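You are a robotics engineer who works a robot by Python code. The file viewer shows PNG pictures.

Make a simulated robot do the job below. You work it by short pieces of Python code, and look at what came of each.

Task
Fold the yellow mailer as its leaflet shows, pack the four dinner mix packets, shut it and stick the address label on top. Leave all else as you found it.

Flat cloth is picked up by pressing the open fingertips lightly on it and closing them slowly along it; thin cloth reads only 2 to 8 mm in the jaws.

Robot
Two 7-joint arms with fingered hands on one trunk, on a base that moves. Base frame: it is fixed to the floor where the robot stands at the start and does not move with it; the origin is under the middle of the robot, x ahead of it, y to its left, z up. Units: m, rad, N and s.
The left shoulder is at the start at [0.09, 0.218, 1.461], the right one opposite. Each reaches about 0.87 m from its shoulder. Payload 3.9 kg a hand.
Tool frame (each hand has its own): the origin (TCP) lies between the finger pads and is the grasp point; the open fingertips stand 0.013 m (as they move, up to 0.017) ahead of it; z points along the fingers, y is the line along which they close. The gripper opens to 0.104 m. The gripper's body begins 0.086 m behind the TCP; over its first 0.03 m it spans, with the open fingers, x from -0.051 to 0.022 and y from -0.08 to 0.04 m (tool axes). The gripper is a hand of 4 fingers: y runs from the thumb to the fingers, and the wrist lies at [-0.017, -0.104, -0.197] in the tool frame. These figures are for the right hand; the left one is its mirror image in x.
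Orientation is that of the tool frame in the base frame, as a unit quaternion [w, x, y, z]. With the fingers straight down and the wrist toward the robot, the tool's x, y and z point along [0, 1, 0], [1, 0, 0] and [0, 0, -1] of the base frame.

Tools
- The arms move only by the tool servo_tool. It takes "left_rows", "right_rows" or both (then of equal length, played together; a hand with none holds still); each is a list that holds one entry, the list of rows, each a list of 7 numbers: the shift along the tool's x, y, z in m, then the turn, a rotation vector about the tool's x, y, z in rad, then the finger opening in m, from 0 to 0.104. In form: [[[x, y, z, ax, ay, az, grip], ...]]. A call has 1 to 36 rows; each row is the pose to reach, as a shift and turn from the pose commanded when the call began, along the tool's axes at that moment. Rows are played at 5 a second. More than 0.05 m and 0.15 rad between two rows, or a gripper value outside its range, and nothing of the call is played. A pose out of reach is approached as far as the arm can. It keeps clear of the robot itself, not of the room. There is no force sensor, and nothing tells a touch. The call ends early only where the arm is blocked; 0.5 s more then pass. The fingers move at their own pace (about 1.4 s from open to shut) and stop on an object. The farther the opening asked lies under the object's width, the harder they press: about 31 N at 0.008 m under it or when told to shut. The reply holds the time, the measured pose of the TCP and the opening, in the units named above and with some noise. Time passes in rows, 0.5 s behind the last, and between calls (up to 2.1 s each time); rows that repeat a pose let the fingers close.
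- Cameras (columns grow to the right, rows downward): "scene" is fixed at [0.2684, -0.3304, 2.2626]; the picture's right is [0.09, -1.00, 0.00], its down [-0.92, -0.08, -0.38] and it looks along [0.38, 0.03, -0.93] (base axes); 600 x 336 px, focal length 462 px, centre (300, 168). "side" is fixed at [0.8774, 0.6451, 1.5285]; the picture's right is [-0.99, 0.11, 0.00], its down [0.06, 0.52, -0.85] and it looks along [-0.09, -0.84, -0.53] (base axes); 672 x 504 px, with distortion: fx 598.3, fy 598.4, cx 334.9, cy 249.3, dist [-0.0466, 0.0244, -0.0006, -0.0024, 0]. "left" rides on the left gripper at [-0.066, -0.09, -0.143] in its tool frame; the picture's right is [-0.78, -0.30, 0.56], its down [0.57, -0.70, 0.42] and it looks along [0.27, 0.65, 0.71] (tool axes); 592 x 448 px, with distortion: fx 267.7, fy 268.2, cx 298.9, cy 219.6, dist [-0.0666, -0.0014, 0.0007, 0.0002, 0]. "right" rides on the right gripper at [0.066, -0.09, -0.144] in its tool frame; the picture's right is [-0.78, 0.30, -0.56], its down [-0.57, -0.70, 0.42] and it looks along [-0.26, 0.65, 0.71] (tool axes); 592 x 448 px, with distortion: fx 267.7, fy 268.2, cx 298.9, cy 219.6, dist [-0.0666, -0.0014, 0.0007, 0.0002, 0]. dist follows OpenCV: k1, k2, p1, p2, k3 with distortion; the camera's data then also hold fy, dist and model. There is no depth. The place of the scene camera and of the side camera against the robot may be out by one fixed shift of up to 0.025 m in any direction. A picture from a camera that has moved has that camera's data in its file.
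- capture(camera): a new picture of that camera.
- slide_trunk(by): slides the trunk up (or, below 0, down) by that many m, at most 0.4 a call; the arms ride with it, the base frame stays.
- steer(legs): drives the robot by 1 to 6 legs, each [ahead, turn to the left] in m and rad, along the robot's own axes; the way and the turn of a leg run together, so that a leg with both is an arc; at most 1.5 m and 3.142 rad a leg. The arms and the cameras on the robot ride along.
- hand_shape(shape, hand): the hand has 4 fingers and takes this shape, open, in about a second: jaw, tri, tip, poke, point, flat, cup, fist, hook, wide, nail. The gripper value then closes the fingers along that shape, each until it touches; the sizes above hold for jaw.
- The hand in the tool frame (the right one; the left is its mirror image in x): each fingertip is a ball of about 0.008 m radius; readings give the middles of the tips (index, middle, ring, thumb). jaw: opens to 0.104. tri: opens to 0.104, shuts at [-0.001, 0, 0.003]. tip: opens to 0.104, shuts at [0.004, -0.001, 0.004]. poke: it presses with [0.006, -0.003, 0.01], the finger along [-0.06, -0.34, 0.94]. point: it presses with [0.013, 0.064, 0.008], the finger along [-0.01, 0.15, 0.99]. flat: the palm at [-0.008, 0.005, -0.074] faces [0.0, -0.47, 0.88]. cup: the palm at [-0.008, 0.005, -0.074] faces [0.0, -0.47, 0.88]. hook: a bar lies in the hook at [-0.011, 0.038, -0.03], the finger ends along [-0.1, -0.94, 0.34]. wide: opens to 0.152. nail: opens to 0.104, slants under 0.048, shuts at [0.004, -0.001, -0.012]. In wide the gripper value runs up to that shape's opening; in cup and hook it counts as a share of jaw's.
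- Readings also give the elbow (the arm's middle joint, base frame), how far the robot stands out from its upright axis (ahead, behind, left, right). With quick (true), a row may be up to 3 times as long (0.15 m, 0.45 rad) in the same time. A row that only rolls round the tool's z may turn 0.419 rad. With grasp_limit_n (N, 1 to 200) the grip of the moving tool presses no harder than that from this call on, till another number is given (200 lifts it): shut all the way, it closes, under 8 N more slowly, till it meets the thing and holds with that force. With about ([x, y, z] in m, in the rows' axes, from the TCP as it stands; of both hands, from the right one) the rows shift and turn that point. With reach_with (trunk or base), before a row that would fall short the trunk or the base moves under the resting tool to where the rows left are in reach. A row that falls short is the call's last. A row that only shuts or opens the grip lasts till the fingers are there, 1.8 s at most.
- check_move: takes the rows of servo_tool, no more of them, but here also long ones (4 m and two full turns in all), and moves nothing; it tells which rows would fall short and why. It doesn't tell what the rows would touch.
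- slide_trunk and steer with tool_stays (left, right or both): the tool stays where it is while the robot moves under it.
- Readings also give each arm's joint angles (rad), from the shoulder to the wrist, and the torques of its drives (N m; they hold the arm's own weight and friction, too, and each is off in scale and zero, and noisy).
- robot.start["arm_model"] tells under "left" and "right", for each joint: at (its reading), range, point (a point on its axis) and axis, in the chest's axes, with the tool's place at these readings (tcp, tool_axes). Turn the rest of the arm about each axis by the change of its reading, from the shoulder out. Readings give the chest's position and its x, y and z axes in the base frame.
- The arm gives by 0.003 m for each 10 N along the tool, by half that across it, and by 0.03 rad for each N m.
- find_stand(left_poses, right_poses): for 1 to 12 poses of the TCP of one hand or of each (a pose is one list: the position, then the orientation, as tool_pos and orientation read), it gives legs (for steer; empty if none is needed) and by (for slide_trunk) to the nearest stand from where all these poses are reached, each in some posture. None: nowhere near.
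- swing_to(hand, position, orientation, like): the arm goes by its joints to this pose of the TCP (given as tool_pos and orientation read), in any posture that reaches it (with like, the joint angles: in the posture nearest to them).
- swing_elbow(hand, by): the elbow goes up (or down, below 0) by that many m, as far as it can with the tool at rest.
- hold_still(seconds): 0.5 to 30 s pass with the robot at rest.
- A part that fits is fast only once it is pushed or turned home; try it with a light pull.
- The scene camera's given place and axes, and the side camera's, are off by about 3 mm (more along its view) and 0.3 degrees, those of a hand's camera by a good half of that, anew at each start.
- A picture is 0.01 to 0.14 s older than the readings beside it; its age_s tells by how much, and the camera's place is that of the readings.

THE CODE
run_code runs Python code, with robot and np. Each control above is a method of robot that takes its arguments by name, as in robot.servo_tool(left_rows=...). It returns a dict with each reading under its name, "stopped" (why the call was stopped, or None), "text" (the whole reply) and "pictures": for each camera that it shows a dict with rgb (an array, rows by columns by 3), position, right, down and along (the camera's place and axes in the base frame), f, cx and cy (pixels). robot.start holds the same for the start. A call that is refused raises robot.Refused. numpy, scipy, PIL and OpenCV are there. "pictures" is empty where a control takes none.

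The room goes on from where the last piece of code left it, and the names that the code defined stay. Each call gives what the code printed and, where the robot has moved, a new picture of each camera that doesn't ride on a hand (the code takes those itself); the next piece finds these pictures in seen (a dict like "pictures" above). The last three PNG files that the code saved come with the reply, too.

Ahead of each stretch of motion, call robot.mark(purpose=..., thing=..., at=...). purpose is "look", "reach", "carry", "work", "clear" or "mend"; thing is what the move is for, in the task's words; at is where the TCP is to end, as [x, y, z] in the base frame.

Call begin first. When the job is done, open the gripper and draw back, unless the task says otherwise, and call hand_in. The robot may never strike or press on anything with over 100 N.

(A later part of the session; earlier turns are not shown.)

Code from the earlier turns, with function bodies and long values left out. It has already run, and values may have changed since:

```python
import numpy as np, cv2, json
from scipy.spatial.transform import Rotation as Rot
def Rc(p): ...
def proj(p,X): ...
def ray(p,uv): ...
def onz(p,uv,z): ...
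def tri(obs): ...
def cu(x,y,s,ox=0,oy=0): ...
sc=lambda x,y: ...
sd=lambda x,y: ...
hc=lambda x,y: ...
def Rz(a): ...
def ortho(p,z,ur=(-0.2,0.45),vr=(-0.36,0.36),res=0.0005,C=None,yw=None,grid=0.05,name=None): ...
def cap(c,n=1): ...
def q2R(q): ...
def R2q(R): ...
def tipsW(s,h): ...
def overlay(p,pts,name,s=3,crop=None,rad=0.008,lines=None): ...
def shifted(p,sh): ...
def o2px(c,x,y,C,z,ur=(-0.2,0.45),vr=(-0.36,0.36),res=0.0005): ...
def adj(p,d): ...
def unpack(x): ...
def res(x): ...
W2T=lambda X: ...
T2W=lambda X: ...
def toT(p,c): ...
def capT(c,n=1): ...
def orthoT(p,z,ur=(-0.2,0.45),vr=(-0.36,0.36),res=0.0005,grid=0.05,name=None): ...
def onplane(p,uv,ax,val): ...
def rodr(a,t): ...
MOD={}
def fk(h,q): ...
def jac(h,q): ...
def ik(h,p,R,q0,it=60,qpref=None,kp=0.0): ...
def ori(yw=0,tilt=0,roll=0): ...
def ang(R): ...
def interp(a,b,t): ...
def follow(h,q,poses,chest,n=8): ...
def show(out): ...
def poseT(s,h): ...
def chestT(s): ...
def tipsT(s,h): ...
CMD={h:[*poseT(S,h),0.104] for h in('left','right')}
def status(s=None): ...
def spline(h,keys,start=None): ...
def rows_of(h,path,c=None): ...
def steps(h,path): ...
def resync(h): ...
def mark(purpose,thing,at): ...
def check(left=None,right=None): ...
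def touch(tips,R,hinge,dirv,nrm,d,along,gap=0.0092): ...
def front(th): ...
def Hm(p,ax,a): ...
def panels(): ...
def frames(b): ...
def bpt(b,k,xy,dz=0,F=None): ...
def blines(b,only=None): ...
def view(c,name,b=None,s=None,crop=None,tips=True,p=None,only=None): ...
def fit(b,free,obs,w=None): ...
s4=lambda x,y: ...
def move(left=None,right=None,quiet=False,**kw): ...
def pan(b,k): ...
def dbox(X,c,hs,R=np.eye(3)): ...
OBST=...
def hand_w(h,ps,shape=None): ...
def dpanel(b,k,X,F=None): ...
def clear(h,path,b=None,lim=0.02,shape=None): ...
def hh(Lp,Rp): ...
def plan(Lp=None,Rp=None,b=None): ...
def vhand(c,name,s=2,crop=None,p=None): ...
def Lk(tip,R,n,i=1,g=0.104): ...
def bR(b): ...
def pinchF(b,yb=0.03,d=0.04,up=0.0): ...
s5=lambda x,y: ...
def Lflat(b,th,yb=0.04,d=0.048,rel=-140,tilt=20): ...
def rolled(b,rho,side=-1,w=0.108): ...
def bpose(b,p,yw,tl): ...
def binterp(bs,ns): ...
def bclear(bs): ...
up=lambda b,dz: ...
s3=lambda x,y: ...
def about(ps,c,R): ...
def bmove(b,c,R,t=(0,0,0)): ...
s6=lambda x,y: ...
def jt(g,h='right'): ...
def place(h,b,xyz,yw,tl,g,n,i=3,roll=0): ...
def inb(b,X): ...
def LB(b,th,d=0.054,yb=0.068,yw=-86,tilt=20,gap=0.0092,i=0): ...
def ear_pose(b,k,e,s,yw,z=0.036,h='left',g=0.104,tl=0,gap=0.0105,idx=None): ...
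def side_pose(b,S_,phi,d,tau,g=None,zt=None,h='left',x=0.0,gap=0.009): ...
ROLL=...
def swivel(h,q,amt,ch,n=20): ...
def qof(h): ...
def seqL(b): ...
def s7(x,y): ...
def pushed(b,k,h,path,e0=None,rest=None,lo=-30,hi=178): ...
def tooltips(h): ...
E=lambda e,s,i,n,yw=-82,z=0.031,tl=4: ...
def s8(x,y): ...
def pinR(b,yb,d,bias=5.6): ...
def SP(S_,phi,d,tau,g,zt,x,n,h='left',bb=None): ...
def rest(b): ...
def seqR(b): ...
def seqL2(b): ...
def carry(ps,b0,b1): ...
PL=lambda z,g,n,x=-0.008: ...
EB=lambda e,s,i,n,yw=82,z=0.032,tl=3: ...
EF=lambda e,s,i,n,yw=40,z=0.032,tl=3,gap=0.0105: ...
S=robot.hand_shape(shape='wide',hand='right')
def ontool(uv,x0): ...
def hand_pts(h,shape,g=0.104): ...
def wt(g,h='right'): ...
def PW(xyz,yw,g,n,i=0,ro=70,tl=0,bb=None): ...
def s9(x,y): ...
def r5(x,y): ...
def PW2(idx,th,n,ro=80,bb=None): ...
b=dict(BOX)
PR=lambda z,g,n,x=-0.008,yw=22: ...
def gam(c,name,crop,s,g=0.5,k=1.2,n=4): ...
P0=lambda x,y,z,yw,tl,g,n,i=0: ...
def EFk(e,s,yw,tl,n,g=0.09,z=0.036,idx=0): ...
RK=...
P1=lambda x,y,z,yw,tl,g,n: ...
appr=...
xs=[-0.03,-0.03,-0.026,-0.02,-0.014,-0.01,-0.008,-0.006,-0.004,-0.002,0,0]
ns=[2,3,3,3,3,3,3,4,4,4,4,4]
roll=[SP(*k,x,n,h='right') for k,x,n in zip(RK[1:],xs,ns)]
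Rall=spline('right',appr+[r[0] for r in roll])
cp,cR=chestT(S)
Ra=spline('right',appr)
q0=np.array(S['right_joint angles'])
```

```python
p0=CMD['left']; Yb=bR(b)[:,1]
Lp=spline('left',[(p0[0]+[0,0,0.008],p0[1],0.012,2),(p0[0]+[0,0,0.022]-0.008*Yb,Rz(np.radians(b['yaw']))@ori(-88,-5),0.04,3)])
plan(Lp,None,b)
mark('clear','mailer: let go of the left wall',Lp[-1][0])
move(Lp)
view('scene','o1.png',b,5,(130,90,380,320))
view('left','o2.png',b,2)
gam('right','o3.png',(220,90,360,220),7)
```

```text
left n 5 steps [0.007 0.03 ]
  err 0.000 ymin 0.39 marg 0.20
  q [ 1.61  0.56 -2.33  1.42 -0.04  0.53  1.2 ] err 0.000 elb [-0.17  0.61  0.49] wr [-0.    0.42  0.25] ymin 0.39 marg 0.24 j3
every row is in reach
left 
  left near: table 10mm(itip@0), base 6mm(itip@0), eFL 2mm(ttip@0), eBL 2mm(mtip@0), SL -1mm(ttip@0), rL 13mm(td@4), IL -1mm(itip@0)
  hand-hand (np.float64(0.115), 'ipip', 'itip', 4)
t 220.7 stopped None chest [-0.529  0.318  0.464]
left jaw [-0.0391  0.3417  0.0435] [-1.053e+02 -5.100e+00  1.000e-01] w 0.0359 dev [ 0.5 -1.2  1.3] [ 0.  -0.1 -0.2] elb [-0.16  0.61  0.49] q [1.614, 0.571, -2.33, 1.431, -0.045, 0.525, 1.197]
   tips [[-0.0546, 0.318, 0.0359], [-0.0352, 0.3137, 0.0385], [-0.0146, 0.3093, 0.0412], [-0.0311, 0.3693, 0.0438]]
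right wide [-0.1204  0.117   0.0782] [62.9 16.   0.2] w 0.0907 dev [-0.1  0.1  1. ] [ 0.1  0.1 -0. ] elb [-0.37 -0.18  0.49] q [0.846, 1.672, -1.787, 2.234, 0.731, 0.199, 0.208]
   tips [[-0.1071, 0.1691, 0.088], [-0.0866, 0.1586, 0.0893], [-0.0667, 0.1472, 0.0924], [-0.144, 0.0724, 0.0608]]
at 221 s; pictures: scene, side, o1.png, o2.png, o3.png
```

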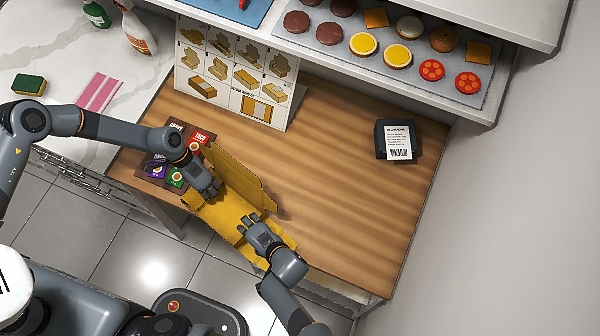

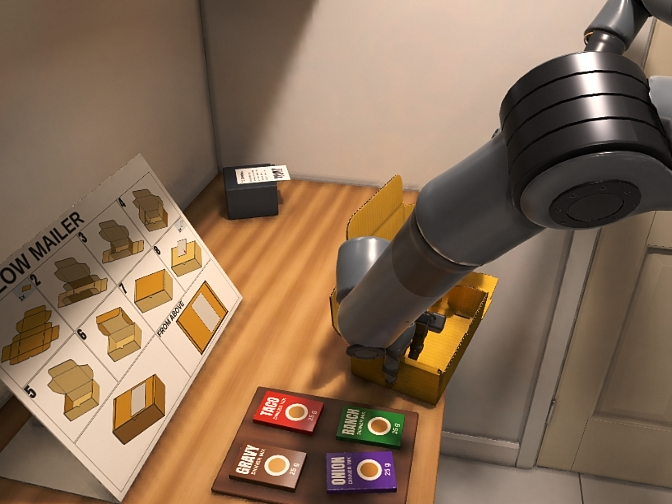

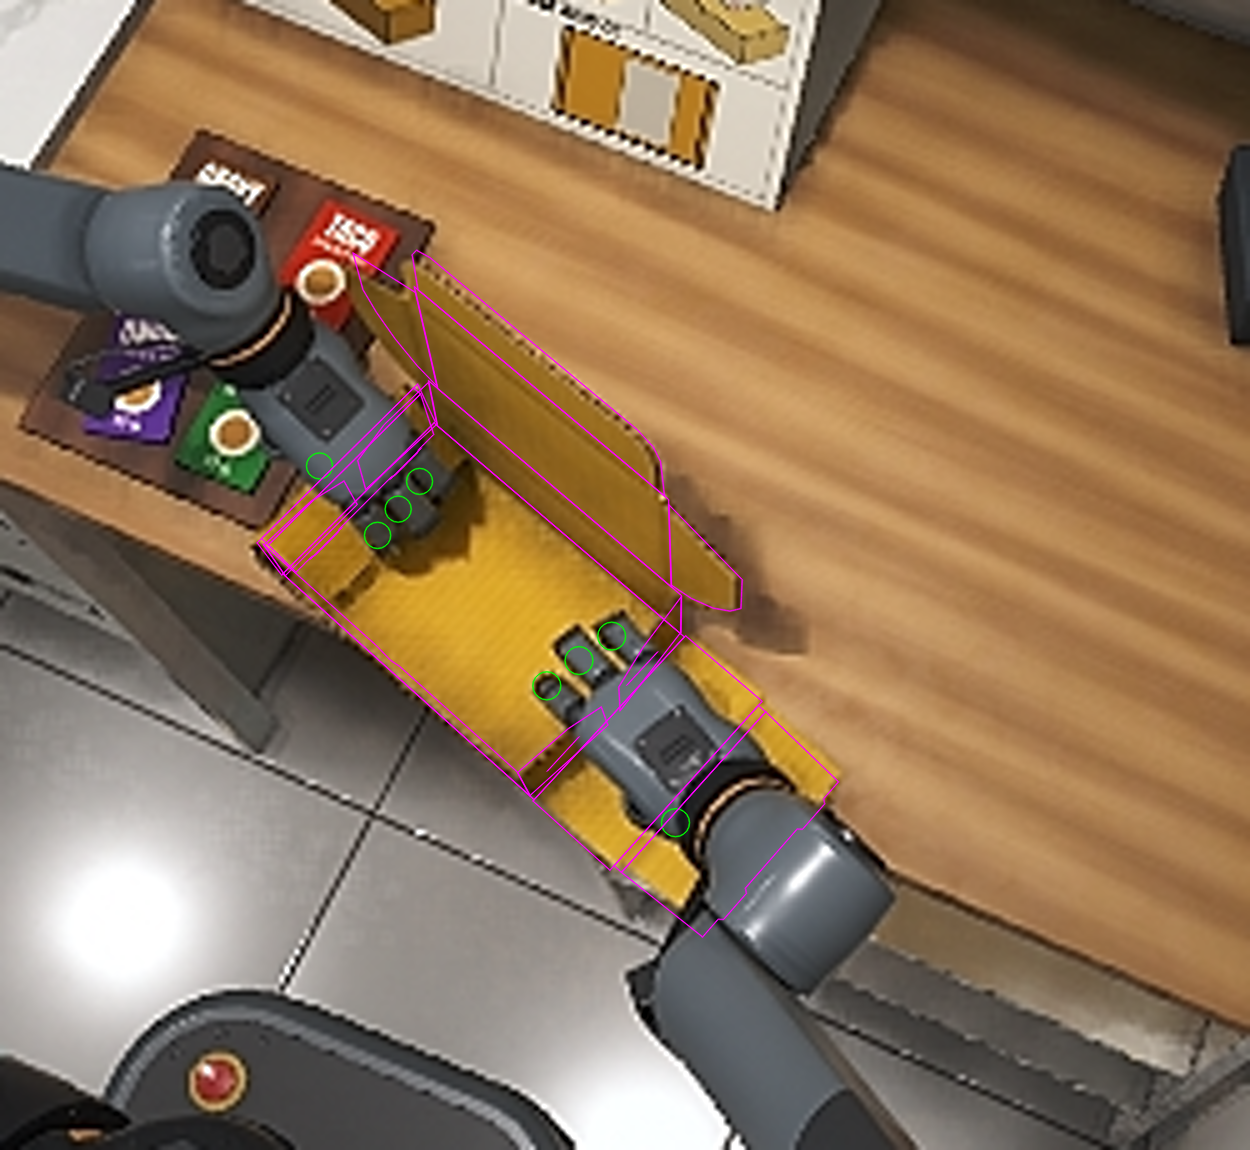

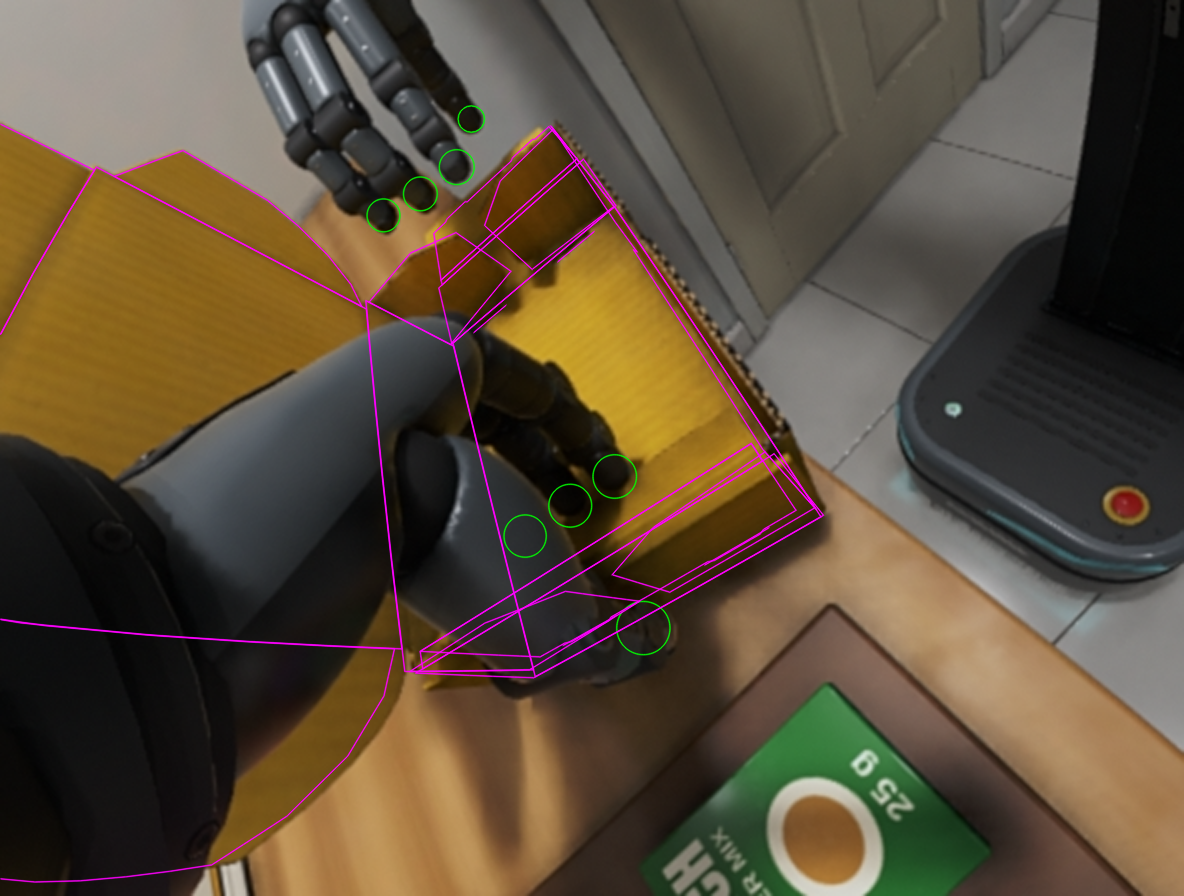

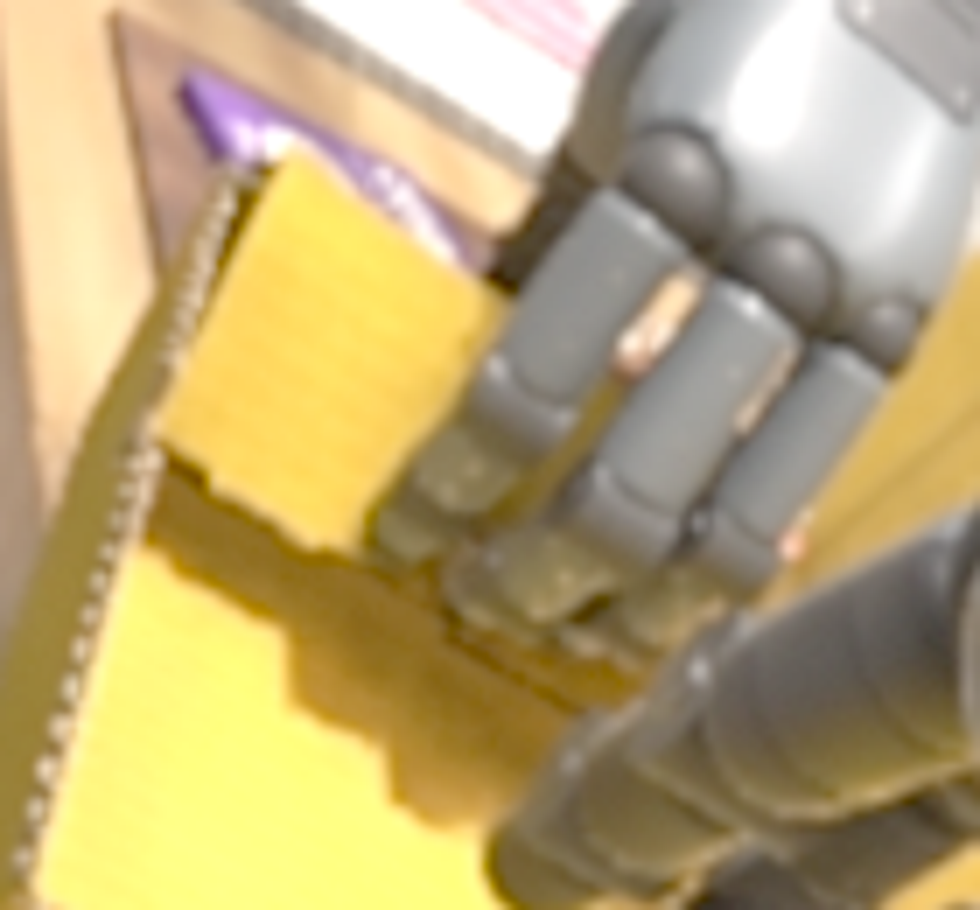

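```python
bL=dict(b,F=85)
kP,_=SP(90,178,0.045,None,None,0.022,0.010,4); kP=(kP[0]+bR(b)@np.array([0,0.0008,0]),kP[1],0.003)
print(inb(b,tipsT(S,'left')).round(4),inb(b,kP[0]+jt(kP[2],'left')@kP[1].T).round(4))
print([(n,p.round(3).tolist(),r) for n,p,r in hand_pts('right','jaw',0.0)])
q0=np.array(S['right_joint angles']); cp,cR=chestT(S)
for yw in (15,30,45,60):
    for tl in (15,25,35):
        k=place('right',b,(-0.05,0.1048,0.0745),yw,tl,0.0,1,3)
        o=follow('right',q0,[k[:2]],(cp,cR),12)[0]
        print(yw,tl,o['q'].round(2),'marg %.2f'%o['marg'].min(),end=''); hh([kP],[k[:3]]); clear('right',[k[:3]],bL,0.006)
```

```text
[[-0.0141  0.0683  0.0359]
 [ 0.0058  0.0698  0.0385]
 [ 0.0267  0.0716  0.0412]
 [-0.0066  0.1242  0.0438]] [[-0.0081  0.0956  0.0209]
 [ 0.01    0.0956  0.0209]
 [ 0.0291  0.0951  0.0249]
 [-0.001   0.1143  0.0246]]
[('itip', [0.007, 0.008, 0.004], 0.008), ('id', [0.01, 0.025, -0.016], 0.009), ('ipip', [0.012, 0.042, -0.036], 0.0105), ('ip', [0.012, 0.032, -0.057], 0.0095), ('imcp', [0.012, 0.022, -0.078], 0.012), ('mtip', [-0.011, 0.008, 0.004], 0.008), ('md', [-0.011, 0.025, -0.016], 0.009), ('mpip', [-0.011, 0.042, -0.036], 0.0105), ('mp', [-0.011, 0.035, -0.057], 0.0095), ('mmcp', [-0.011, 0.028, -0.078], 0.012), ('rtip', [-0.03, 0.008, 0.0], 0.008), ('rd', [-0.032, 0.025, -0.018], 0.009), ('rpip', [-0.034, 0.042, -0.036], 0.0105), ('rp', [-0.034, 0.032, -0.057], 0.0095), ('rmcp', [-0.033, 0.022, -0.078], 0.012), ('ttip', [0.0, -0.008, 0.003], 0.008), ('td', [0.0, -0.025, -0.017], 0.01), ('tm', [0.0, -0.042, -0.037], 0.012), ('tp', [0.0, -0.038, -0.064], 0.017), ('tb', [0.0, -0.03, -0.09], 0.02), ('palm', [0.003, -0.003, -0.092], 0.018), ('palm', [0.003, -0.03, -0.11], 0.023), ('palm', [-0.028, -0.003, -0.092], 0.018), ('palm', [-0.028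, -0.03, -0.11], 0.023), ('flange', [-0.017, -0.062, -0.14], 0.038), ('wrist', [-0.017, -0.104, -0.197], 0.052), ('cam', [0.069, -0.097, -0.151], 0.018), ('cam', [0.03, -0.085, -0.15], 0.012)]
15 15 [-0.25 -0.13 -0.83  1.79 -0.93 -1.08  0.9 ] marg 0.27  hand-hand (np.float64(-0.015), 'palm', 'mpip', 0)
  right near: eFL 3mm(ttip@0), SL 1mm(ttip@0), rL 0mm(ttip@0), IL 1mm(ttip@0)
15 25 [-0.57 -0.35 -0.73  1.73 -1.39 -0.63  0.97] marg 0.05  hand-hand (np.float64(-0.01), 'palm', 'ipip', 0)
  right near: eFL 3mm(ttip@0), SL 1mm(ttip@0), rL 0mm(ttip@0), IL 1mm(ttip@0)
15 35 [-0.6  -0.28 -0.67  1.68 -1.81 -0.5   1.43] marg 0.12  hand-hand (np.float64(-0.003), 'imcp', 'rd', 0)
  right near: F 6mm(td@0), eFL 3mm(ttip@0), SL 1mm(ttip@0), rL 0mm(ttip@0), IL 1mm(ttip@0)
30 15 [-0.17  0.05 -0.85  1.91 -0.63 -1.02  0.7 ] marg 0.45  hand-hand (np.float64(-0.02), 'palm', 'rpip', 0)
  right near: eFL 3mm(ttip@0), SL 1mm(ttip@0), rL 0mm(ttip@0), IL 1mm(ttip@0)
30 25 [-0.51 -0.22 -0.74  1.86 -0.9  -0.57  0.52] marg 0.18  hand-hand (np.float64(-0.014), 'palm', 'rpip', 0)
  right near: eFL 3mm(ttip@0), SL 1mm(ttip@0), rL 0mm(ttip@0), IL 1mm(ttip@0)
30 35 [-0.68 -0.32 -0.63  1.78 -1.36 -0.16  0.85] marg 0.08  hand-hand (np.float64(-0.006), 'palm', 'rd', 0)
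  right near: F 6mm(td@0), eFL 3mm(ttip@0), SL 1mm(ttip@0), rL 0mm(ttip@0), IL 1mm(ttip@0)
45 15 [-0.05  0.26 -0.87  2.   -0.3  -0.96  0.55] marg 0.51  hand-hand (np.float64(-0.015), 'tb', 'rpip', 0)
  right near: eFL 3mm(ttip@0), SL 1mm(ttip@0), rL 0mm(ttip@0), IL 1mm(ttip@0)
45 25 [-0.31  0.07 -0.76  1.98 -0.42 -0.65  0.31] marg 0.47  hand-hand (np.float64(-0.014), 'palm', 'mpip', 0)
  right near: eFL 3mm(ttip@0), SL 1mm(ttip@0), rL 0mm(ttip@0), IL 1mm(ttip@0)
45 35 [-0.51 -0.09 -0.69  1.96 -0.31 -0.35 -0.02] marg 0.31  hand-hand (np.float64(-0.012), 'palm', 'rd', 0)
  right near: eFL 3mm(ttip@0), SL 1mm(ttip@0), rL 0mm(ttip@0), IL 1mm(ttip@0)
60 15 [ 0.1   0.48 -0.91  2.06  0.04 -0.86  0.42] marg 0.46  hand-hand (np.float64(-0.025), 'tb', 'rpip', 0)
  right near: eFL 3mm(ttip@0), SL 1mm(ttip@0), rL 0mm(ttip@0), IL 1mm(ttip@0)
60 25 [-0.11  0.36 -0.8   2.05 -0.01 -0.64  0.21] marg 0.47  hand-hand (np.float64(-0.023), 'palm', 'rpip', 0)
  right near: eFL 3mm(ttip@0), SL 1mm(ttip@0), rL 0mm(ttip@0), IL 1mm(ttip@0)
60 35 [-0.26  0.27 -0.72  2.03  0.1  -0.41 -0.06] marg 0.48  hand-hand (np.float64(-0.016), 'palm', 'rpip', 0)
  right near: eFL 3mm(ttip@0), SL 1mm(ttip@0), rL 0mm(ttip@0), IL 1mm(ttip@0)
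at 221 s; pictures: none, as the robot has not moved
```

```python
def WP(h,x,y,z,rho,tau,g,n,bb=None):
    """pinch across a side wall, hand leaning to the front by rho"""
    bb=bb or b; sg=1 if h=='left' else -1
    R=Rz(np.radians(bb['yaw']))@Rot.from_euler('Y',-rho,degrees=True).as_matrix()@ori(-90*sg,tau)
    return (np.array([bb['x'],bb['y'],0])+Rz(np.radians(bb['yaw']))@np.array([x,sg*y,z]),R,g,n)
b['F']=85
print(inb(b,CMD['left'][0]))
Rp=spline('right',[P1(0.008,-0.05,0.075,77,6,0.1,4),P1(0.01,-0.045,0.02,75,-3,0.1,4),P1(0.01,-0.045,0.002,75,-3,0.1,3)])
plan(None,Rp,b)
Lp=spline('left',[WP('left',0.012,0.098,0.042,20,-4,0.03,4),WP('left',0.027,0.102,0.037,47,-2,0.016,5),WP('left',0.028,0.1045,0.036,47,-2,0.0,3)])
plan(Lp,None,b); hh(Lp,Rp[-1:])
for ps in Lp[::2]+[WP('left',0.028,0.1045,0.028,47,-2,0.008,3)[:3]]:
    N,X,r=hand_w('left',ps); d=dpanel(b,'rL',X)-r
    print(inb(b,ps[0]+jt(ps[2],'left')@ps[1].T).round(3).tolist(),N[d.argmin()],d.min().round(4),inb(b,X[d.argmin()]).round(3))
```

```text
[-0.007       0.09650043  0.04218417]
right n 11 steps [0.015 0.06 ]
  err 0.000 ymin -0.18 marg 0.23
  q [ 0.55  1.31 -1.36  2.13  0.7  -0.45  0.3 ] err 0.000 elb [-0.33 -0.16  0.39] wr [-0.14  0.07  0.21] ymin -0.16 marg 0.38 j4
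every row is in reach
right 
  right near: table -6mm(itip@10), base -9mm(itip@10), SR -0mm(ttip@10), eFR 13mm(tp@10), rR 10mm(ttip@10), IR 16mm(ttip@10)
  hand-hand (np.float64(0.057), 'ipip', 'ipip', 7)
left n 12 steps [0.006 0.124]
  err 0.000 ymin 0.40 marg 0.25
  q [ 0.79  0.88 -1.53  1.65 -0.54 -0.01  0.48] err 0.000 elb [-0.28  0.73  0.34] wr [-0.1   0.47  0.18] ymin 0.43 marg 0.87 j4
every row is in reach
left 
  left near: eFL 10mm(ttip@0), eBL -2mm(ttip@11), SL -5mm(ttip@11), rL -0mm(rtip@11), IL -4mm(mtip@11), B 15mm(rtip@10), lid 16mm(rtip@9), base 17mm(itip@10), wL 18mm(rtip@10), table 20mm(itip@10)
  hand-hand (np.float64(0.116), 'ipip', 'itip', 0)
  hand-hand (np.float64(0.061), 'ipip', 'ipip', 0)
[[-0.013, 0.069, 0.036], [0.007, 0.07, 0.036], [0.028, 0.07, 0.041], [-0.006, 0.124, 0.042]] td 0.0128 [-0.007  0.132  0.063]
[[0.0, 0.073, 0.034], [0.019, 0.073, 0.039], [0.038, 0.073, 0.048], [0.007, 0.122, 0.042]] td 0.012 [0.002 0.131 0.061]
[[0.011, 0.078, 0.033], [0.028, 0.077, 0.042], [0.044, 0.077, 0.054], [0.016, 0.121, 0.041]] td 0.0128 [0.007 0.131 0.059]
[[0.02, 0.082, 0.03], [0.034, 0.082, 0.042], [0.047, 0.082, 0.058], [0.024, 0.12, 0.038]] rtip 0.0122 [0.047 0.082 0.058]
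[[0.025, 0.086, 0.028], [0.038, 0.086, 0.042], [0.048, 0.086, 0.059], [0.029, 0.118, 0.036]] rtip 0.0078 [0.048 0.086 0.059]
[[0.026, 0.094, 0.028], [0.039, 0.094, 0.041], [0.049, 0.094, 0.058], [0.03, 0.114, 0.034]] rtip 0.0012 [0.049 0.094 0.058]
[[0.026, 0.093, 0.02], [0.039, 0.093, 0.033], [0.049, 0.093, 0.05], [0.03, 0.117, 0.026]] palm 0.0043 [-0.041  0.104  0.089]
at 221 s; pictures: scene, side
```

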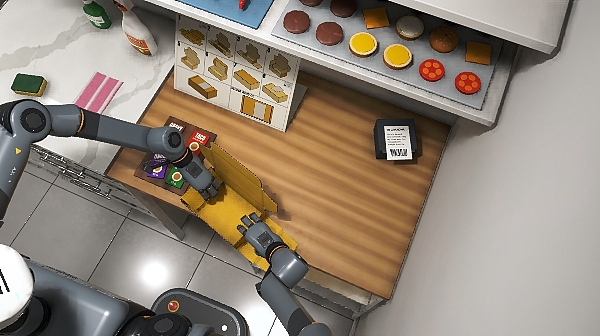

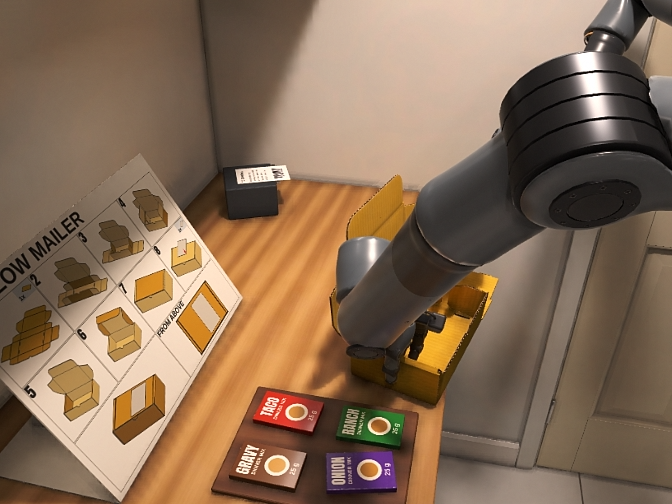

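```python
Lp=[tuple(CMD['left'])]*9+spline('left',[WP('left',0.012,0.098,0.042,21,-4,0.03,4),WP('left',0.027,0.102,0.036,50,-2,0.016,5),WP('left',0.028,0.1045,0.035,51,-2,0.0,3)])
Lp+=[Lp[-1]]*2
mark('mend','mailer: close the left inner wall again',Lp[-1][0])
move(Lp,Rp,grasp_limit_n=28)
print(inb(b,tipsT(S,'left')).round(4)); print(tooltips('left').round(1))
view('scene','o1.png',b,5,(130,90,380,320))
view('side','o2.png',b,5,(300,260,520,440),tips=False)
view('right','o3.png',b,2)
```

```text
t 226.2 stopped None chest [-0.531  0.318  0.464]
left jaw [-0.0045  0.3436  0.0368] [-105.4   -1.6   51. ] w 0.012 dev [-0.7  3.2  1.8] [ 0.3 -0.1  0.1] elb [-0.29  0.73  0.32] q [0.679, 0.869, -1.424, 1.639, -0.621, -0.003, 0.421]
   tips [[-0.0107, 0.3358, 0.0297], [0.0, 0.3306, 0.0428], [0.0121, 0.3273, 0.0585], [-0.0005, 0.3531, 0.0379]]
right wide [-0.1039  0.1609  0.0159] [57.5 -1.4 -0.7] w 0.099 dev [0.8 1.4 6.9] [ 0.9 -1.4 -0.4] elb [-0.34 -0.16  0.4 ] q [0.525, 1.33, -1.34, 2.143, 0.66, -0.421, 0.323]
   tips [[-0.0833, 0.2154, 0.0123], [-0.0638, 0.2051, 0.0107], [-0.0433, 0.1906, 0.0144], [-0.1344, 0.1119, 0.0141]]
[[0.0227 0.0982 0.0297]
 [0.0345 0.0963 0.0428]
 [0.047  0.0967 0.0585]
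 [0.0274 0.1177 0.0379]]
[[-0.8  1.3 -2.8]
 [-1.2  3.1 -1.9]
 [-0.1  2.7  1.9]
 [ 1.4 -2.3 -2.5]]
at 226 s; pictures: scene, side, o1.png, o2.png, o3.png
```

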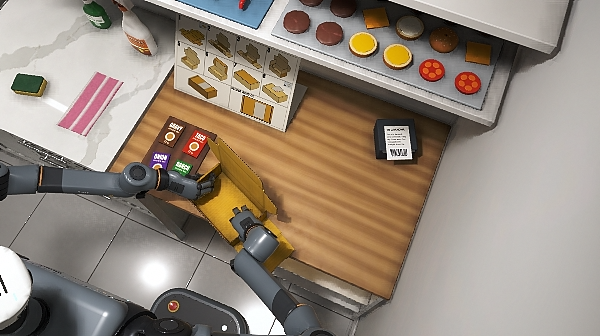

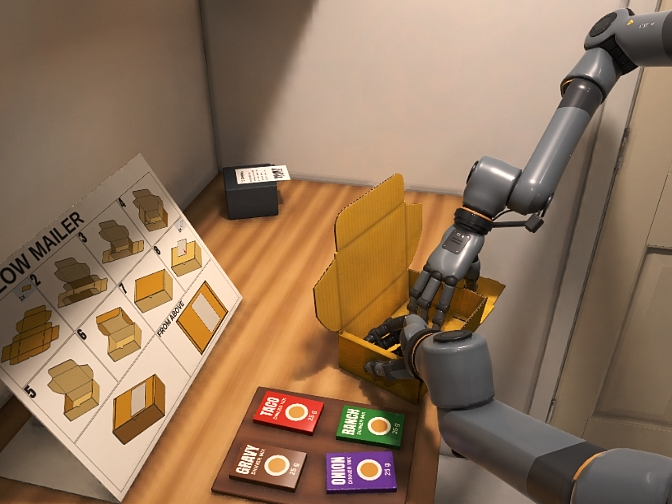

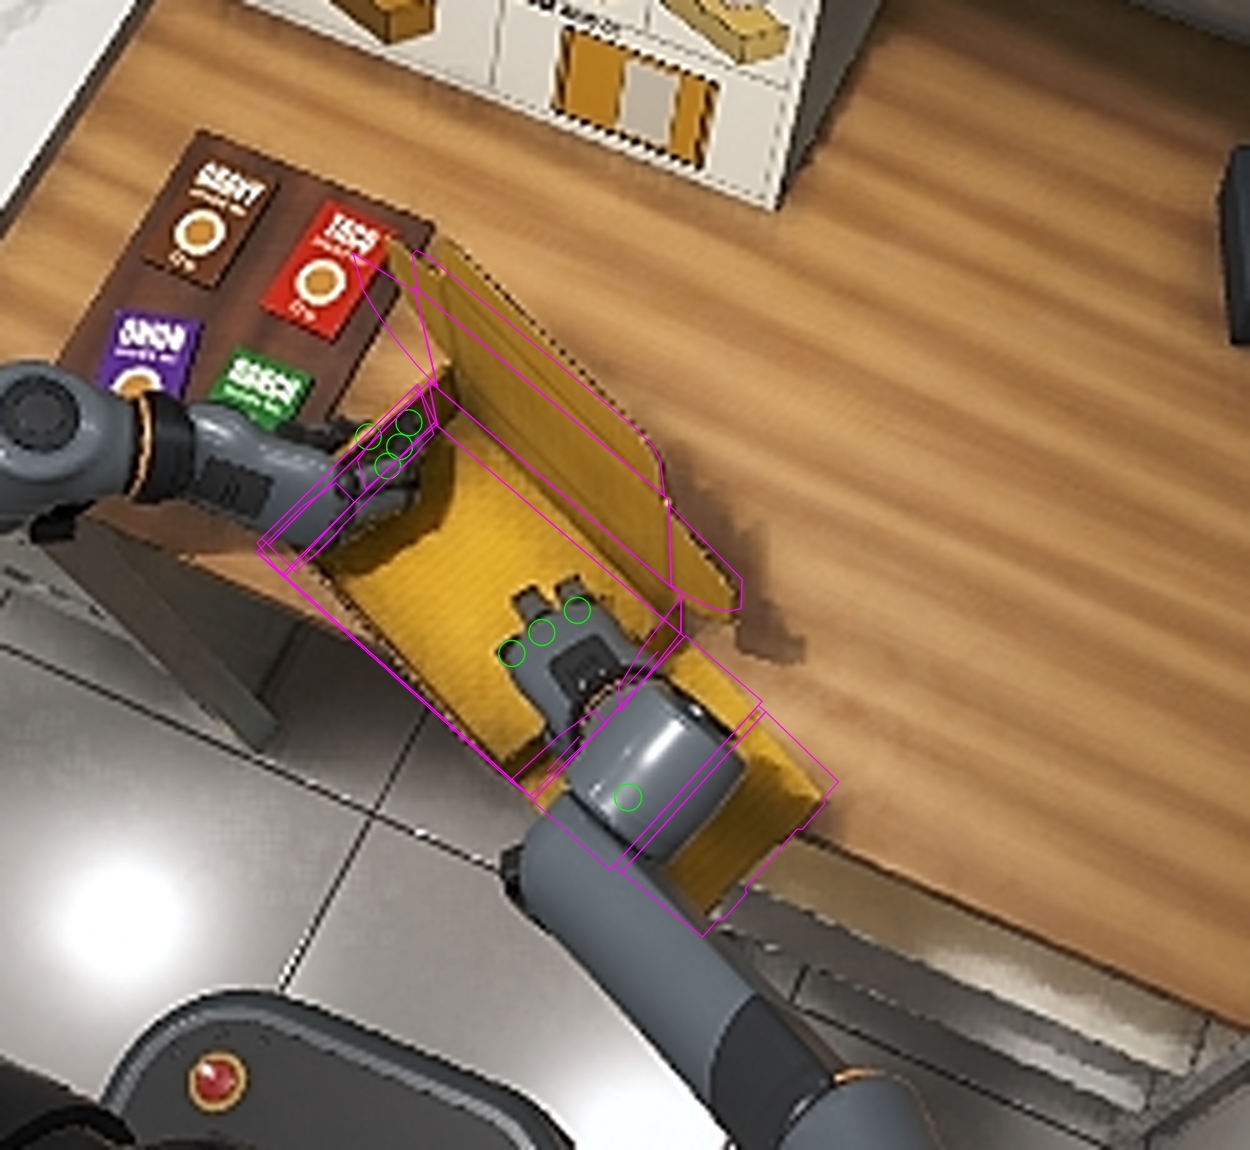

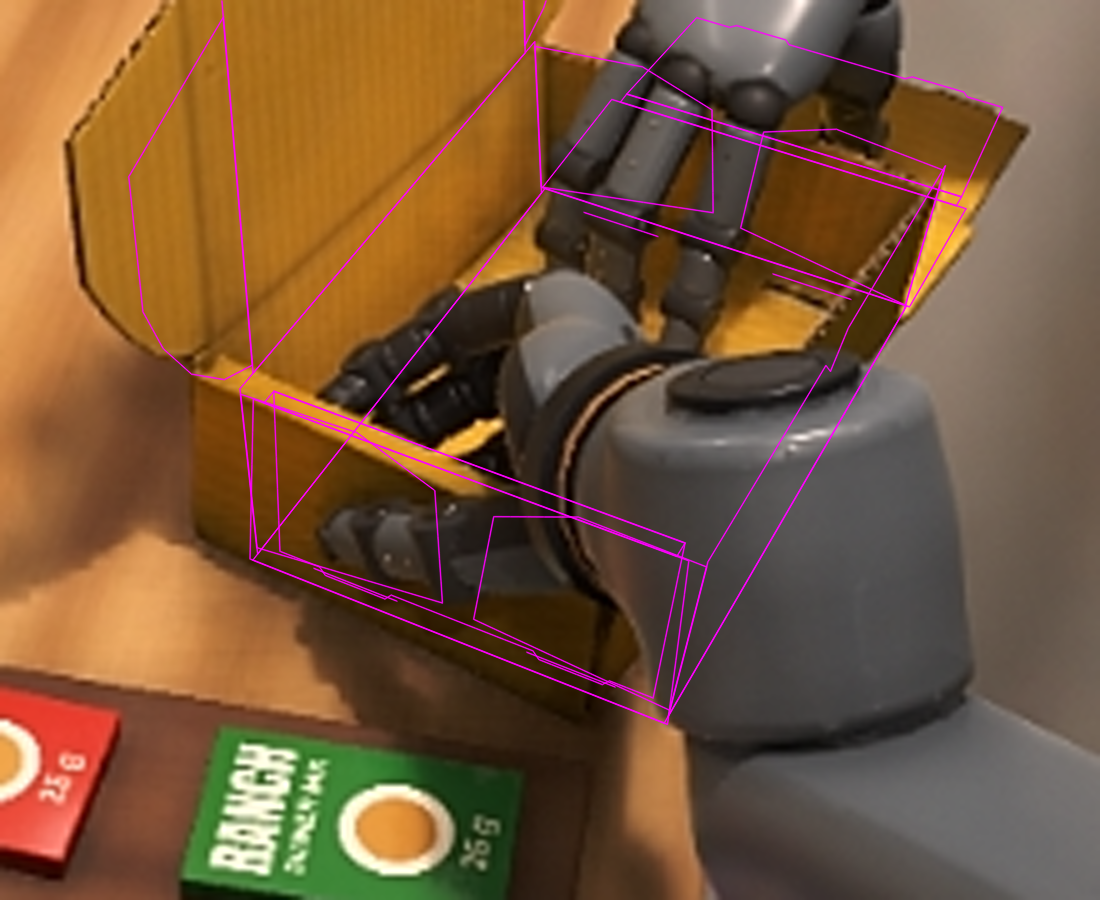

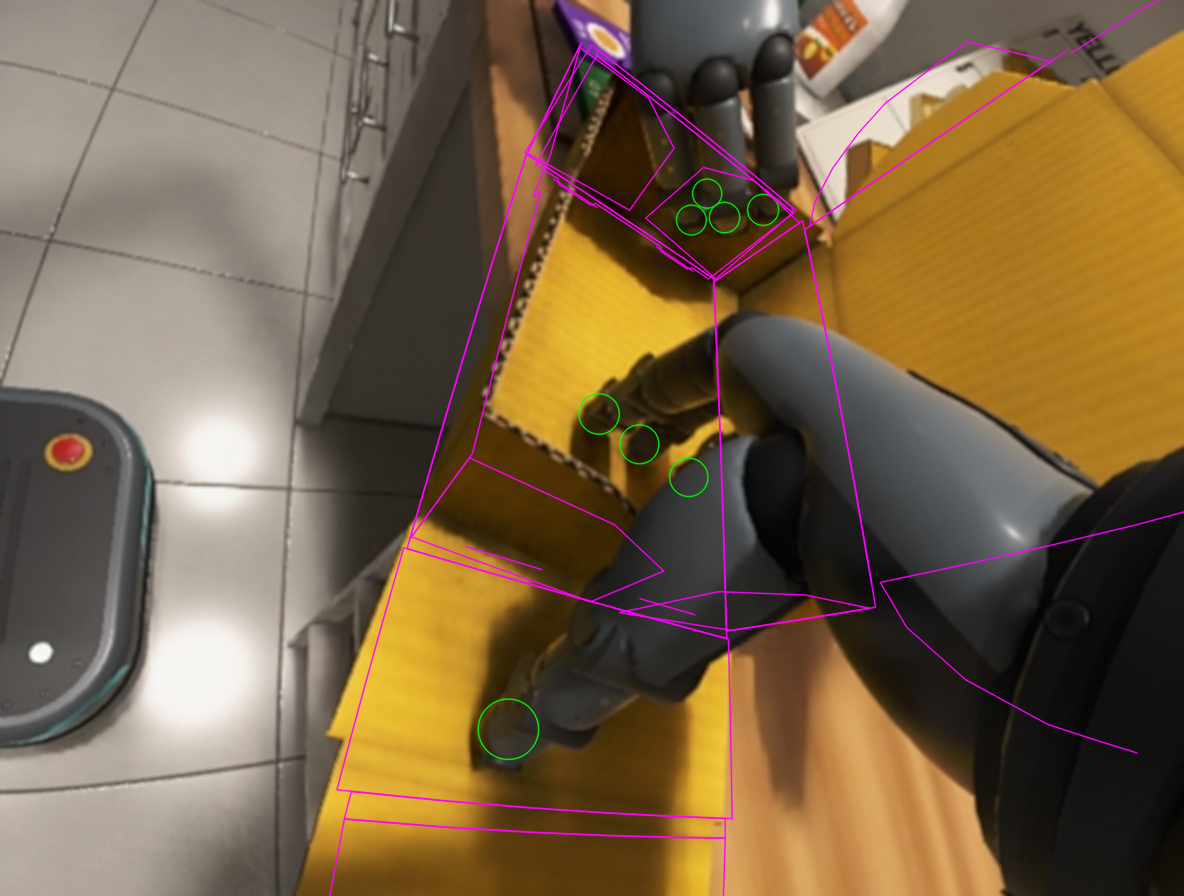

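```python
s5=lambda x,y:cu(x,y,5,300,260); sc5=lambda x,y:cu(x,y,5,130,90)
fit(b,['x','y','yaw','F','B'],[('side','base',(0.0675,0.109),s5(193,535)),('side','base',(-0.0675,0.109),s5(580,720)),('side','IR',(-0.0605,-0.2385),s5(1030,128)),('right','SR',(-0.0675,-0.171),hc(330,735)),('right','F',(-0.129,-0.105),hc(487,412)),('scene','IR',(0.0605,-0.2385),sc5(822,797)),('side','wL',(0.232,0.151),s5(68,143)),('right','wL',(0.232,0.151),hc(997,70))])
print(inb(b,tipsT(S,'left')).round(4),inb(b,poseT(S,'left')[0]))
view('side','o2.png',b,8,(320,300,460,420),tips=False)
view('left','o1.png',b,2)
gam('right','o3.png',(270,10,440,170),7)
```

```text
{'x': -0.0495, 'y': 0.2494, 'yaw': -22.5, 'F': 84.8, 'B': 85.0} res [0.8 0.2 1.2 0.4 0.6 0.7 0.2 3.2]
[[0.0027 0.0947 0.0297]
 [0.0147 0.094  0.0428]
 [0.0271 0.0955 0.0585]
 [0.0055 0.1146 0.0379]] [0.00552192 0.10422902 0.0368    ]
at 226 s; pictures: o2.png, o1.png, o3.png
```

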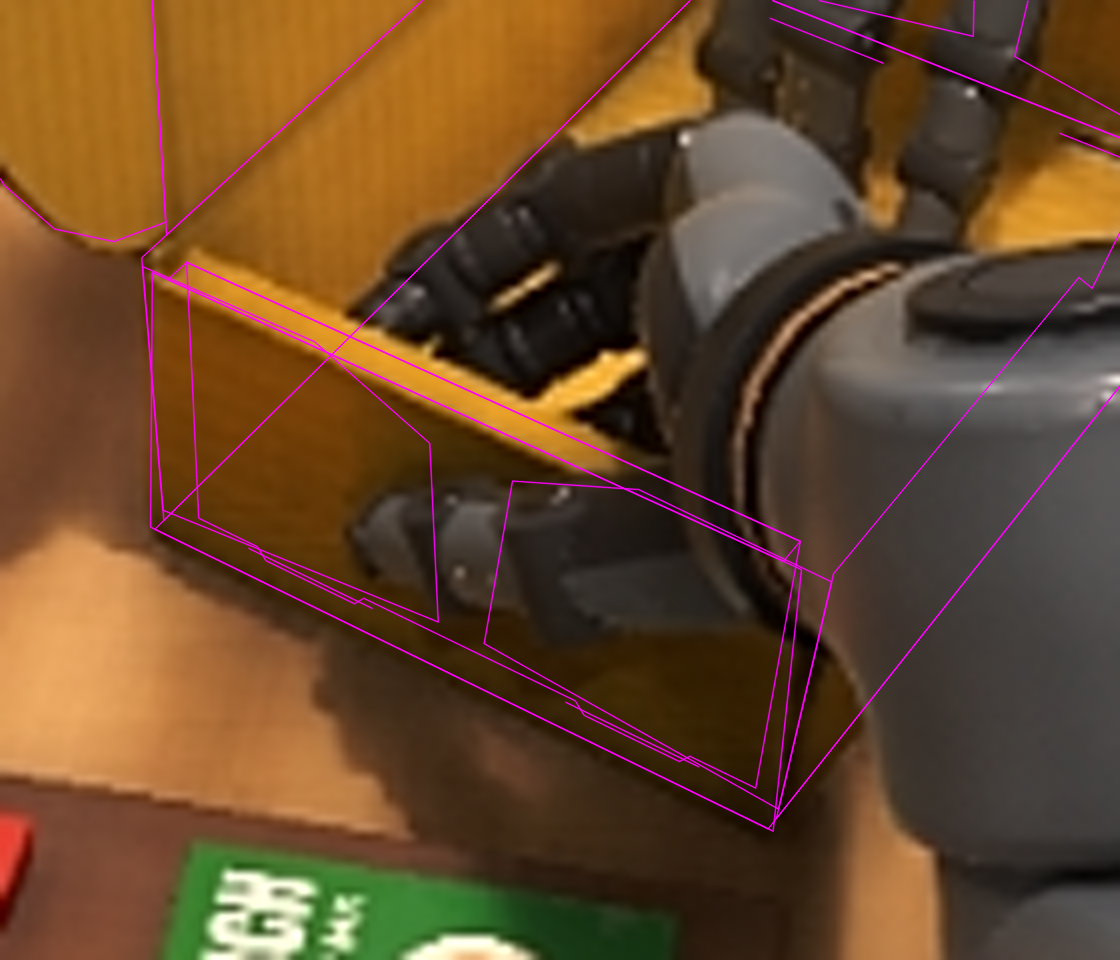

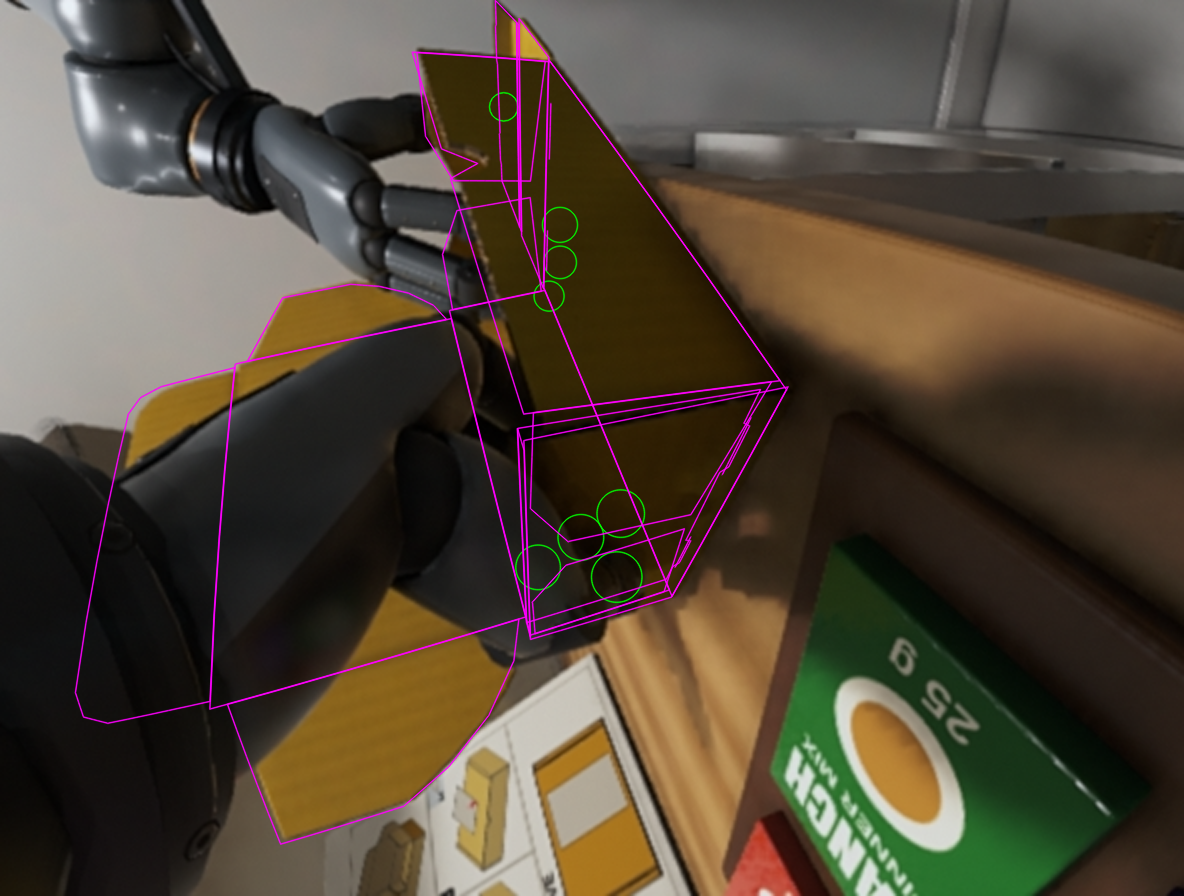

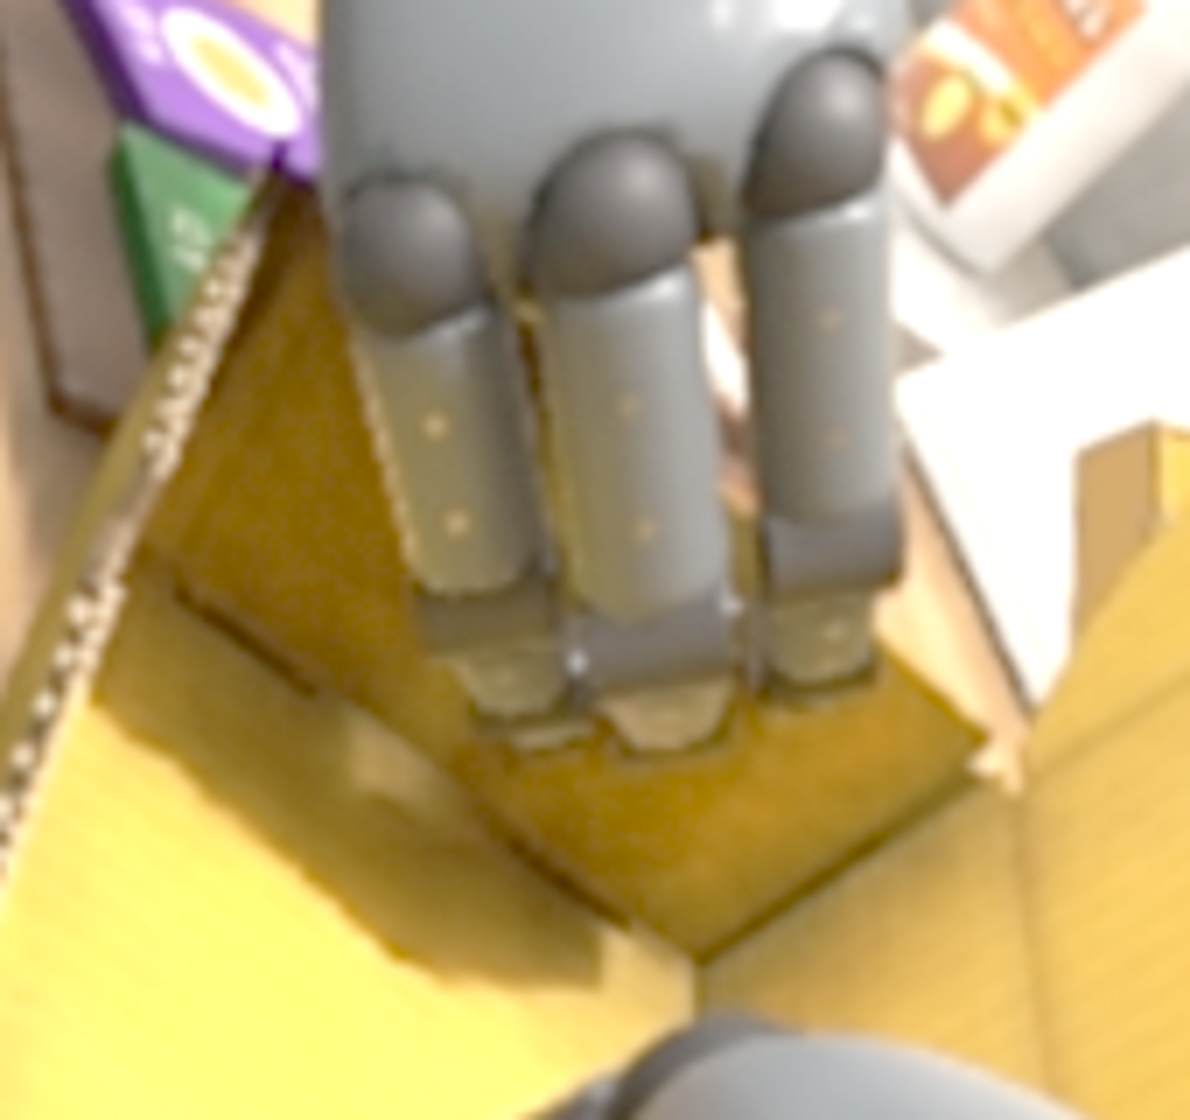

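```python
TOP=lambda z,n,x=0.022,y=0.1042,yw=90,g=0.09,roll=0: place('right',b,(x,y,z),yw,0,g,n,1,roll)
for roll in (-4,4): k=TOP(0.0745,1,roll=roll); print(roll,inb(b,k[0]+jt(k[2])@k[1].T).round(3).tolist())
Lnow=[poseT(S,'left')+(0.008,)]
Rp=spline('right',[P1(0.004,-0.045,0.035,80,-3,0.1,3),P1(0.01,-0.03,0.1,83,-2,0.095,4),P1(0.02,0.04,0.122,88,0,0.09,4),TOP(0.112,3,y=0.1),TOP(0.088,3)])
plan(None,Rp,b); hh(Lnow,Rp); hh(Lnow,[TOP(0.07,1)[:3]]); clear('right',[TOP(0.0745,1)[:3]],b)
```

```text
-4 [[-0.0, 0.104, 0.073], [0.022, 0.104, 0.074], [0.045, 0.104, 0.08], [0.011, -0.002, 0.076]]
4 [[-0.0, 0.104, 0.076], [0.022, 0.104, 0.074], [0.046, 0.104, 0.077], [0.011, -0.002, 0.078]]
right n 17 steps [0.024 0.027]
  err 0.000 ymin -0.17 marg 0.19
  q [ 0.94  1.01 -1.36  1.98  1.1  -0.64  0.11] err 0.000 elb [-0.23 -0.09  0.39] wr [-0.04  0.19  0.29] ymin -0.09 marg 0.53 j4
every row is in reach
right 
  right near: table -0mm(itip@0), base -4mm(itip@0), SR 5mm(ttip@0), rR 9mm(ttip@0), IR 13mm(ttip@0), tuck 15mm(wrist@16), lid 18mm(palm@16), SL 14mm(itip@16), rL 14mm(itip@16), IL 14mm(itip@16), wL 19mm(rtip@16), eBL 18mm(mtip@16)
  hand-hand (np.float64(0.009), 'rp', 'itip', 11)
  hand-hand (np.float64(0.008), 'rp', 'itip', 11)
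  hand-hand (np.float64(-0.001), 'rtip', 'mtip', 0)
  right near: lid 17mm(palm@0), tuck 9mm(wrist@0), eFL 15mm(itip@0), eBL 6mm(mtip@0), SL 1mm(itip@0), rL 0mm(itip@0), IL 1mm(mtip@0), wL 18mm(rtip@0)
at 226 s; pictures: scene, side
```

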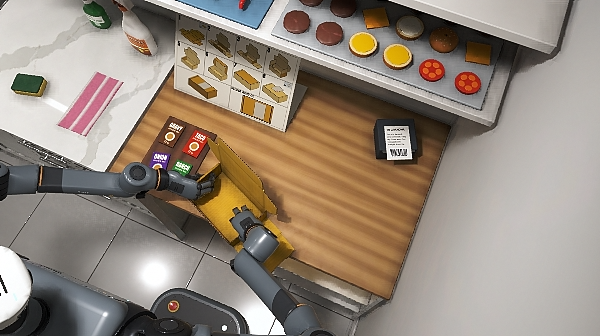

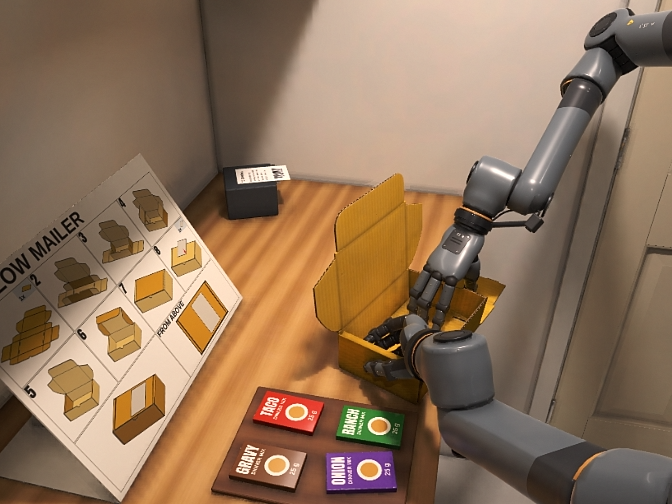

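```python
Rp=spline('right',[P1(0.004,-0.045,0.035,80,-3,0.1,3),P1(0.01,-0.03,0.1,83,-2,0.095,4),P1(0.016,0.04,0.124,88,0,0.09,4),TOP(0.114,3,x=0.017,y=0.102),TOP(0.088,3,x=0.017)])
hh(Lnow,Rp); hh(Lnow,[TOP(0.072,1,x=0.017)[:3]])
mark('reach','mailer: top of the left side wall',Rp[-1][0])
move(None,Rp)
print(inb(b,tipsT(S,'left')).round(4)); print(inb(b,tipsT(S,'right')).round(4))
view('side','o2.png',b,5,(300,230,520,440),tips=True)
view('left','o1.png',b,2)
view('right','o3.png',b,2)
```

```text
hand-hand (np.float64(0.008), 'rp', 'itip', 11)
  hand-hand (np.float64(0.002), 'rtip', 'mtip', 0)
t 230.1 stopped None chest [-0.529  0.318  0.464]
left jaw [-0.0016  0.341   0.0372] [-105.6   -1.8   50.9] w 0.0104 dev [2.2 0.7 2.2] [ 0.6 -0.1 -0.2] elb [-0.29  0.73  0.32] q [0.684, 0.866, -1.428, 1.641, -0.62, -0.003, 0.421]
   tips [[-0.0068, 0.3318, 0.0285], [0.0029, 0.3281, 0.0431], [0.0149, 0.3246, 0.0589], [0.0019, 0.3493, 0.0367]]
right wide [-0.0265  0.2926  0.093 ] [67.3 -0.1 -0.1] w 0.0911 dev [-2.2 -1.8  1. ] [-0.1 -0.1 -0.2] elb [-0.24 -0.09  0.39] q [0.904, 1.014, -1.326, 2.014, 1.056, -0.665, 0.131]
   tips [[-0.0185, 0.343, 0.0866], [0.004, 0.3383, 0.0894], [0.0251, 0.3291, 0.0927], [-0.047, 0.2431, 0.0908]]
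[[0.0078 0.0925 0.0285]
 [0.0182 0.0927 0.0431]
 [0.0307 0.0941 0.0589]
 [0.0092 0.112  0.0367]]
[[-0.0072  0.0984  0.0866]
 [ 0.0154  0.1026  0.0894]
 [ 0.0384  0.1022  0.0927]
 [ 0.0047 -0.0049  0.0908]]
at 230 s; pictures: scene, side, o2.png, o1.png, o3.png
```

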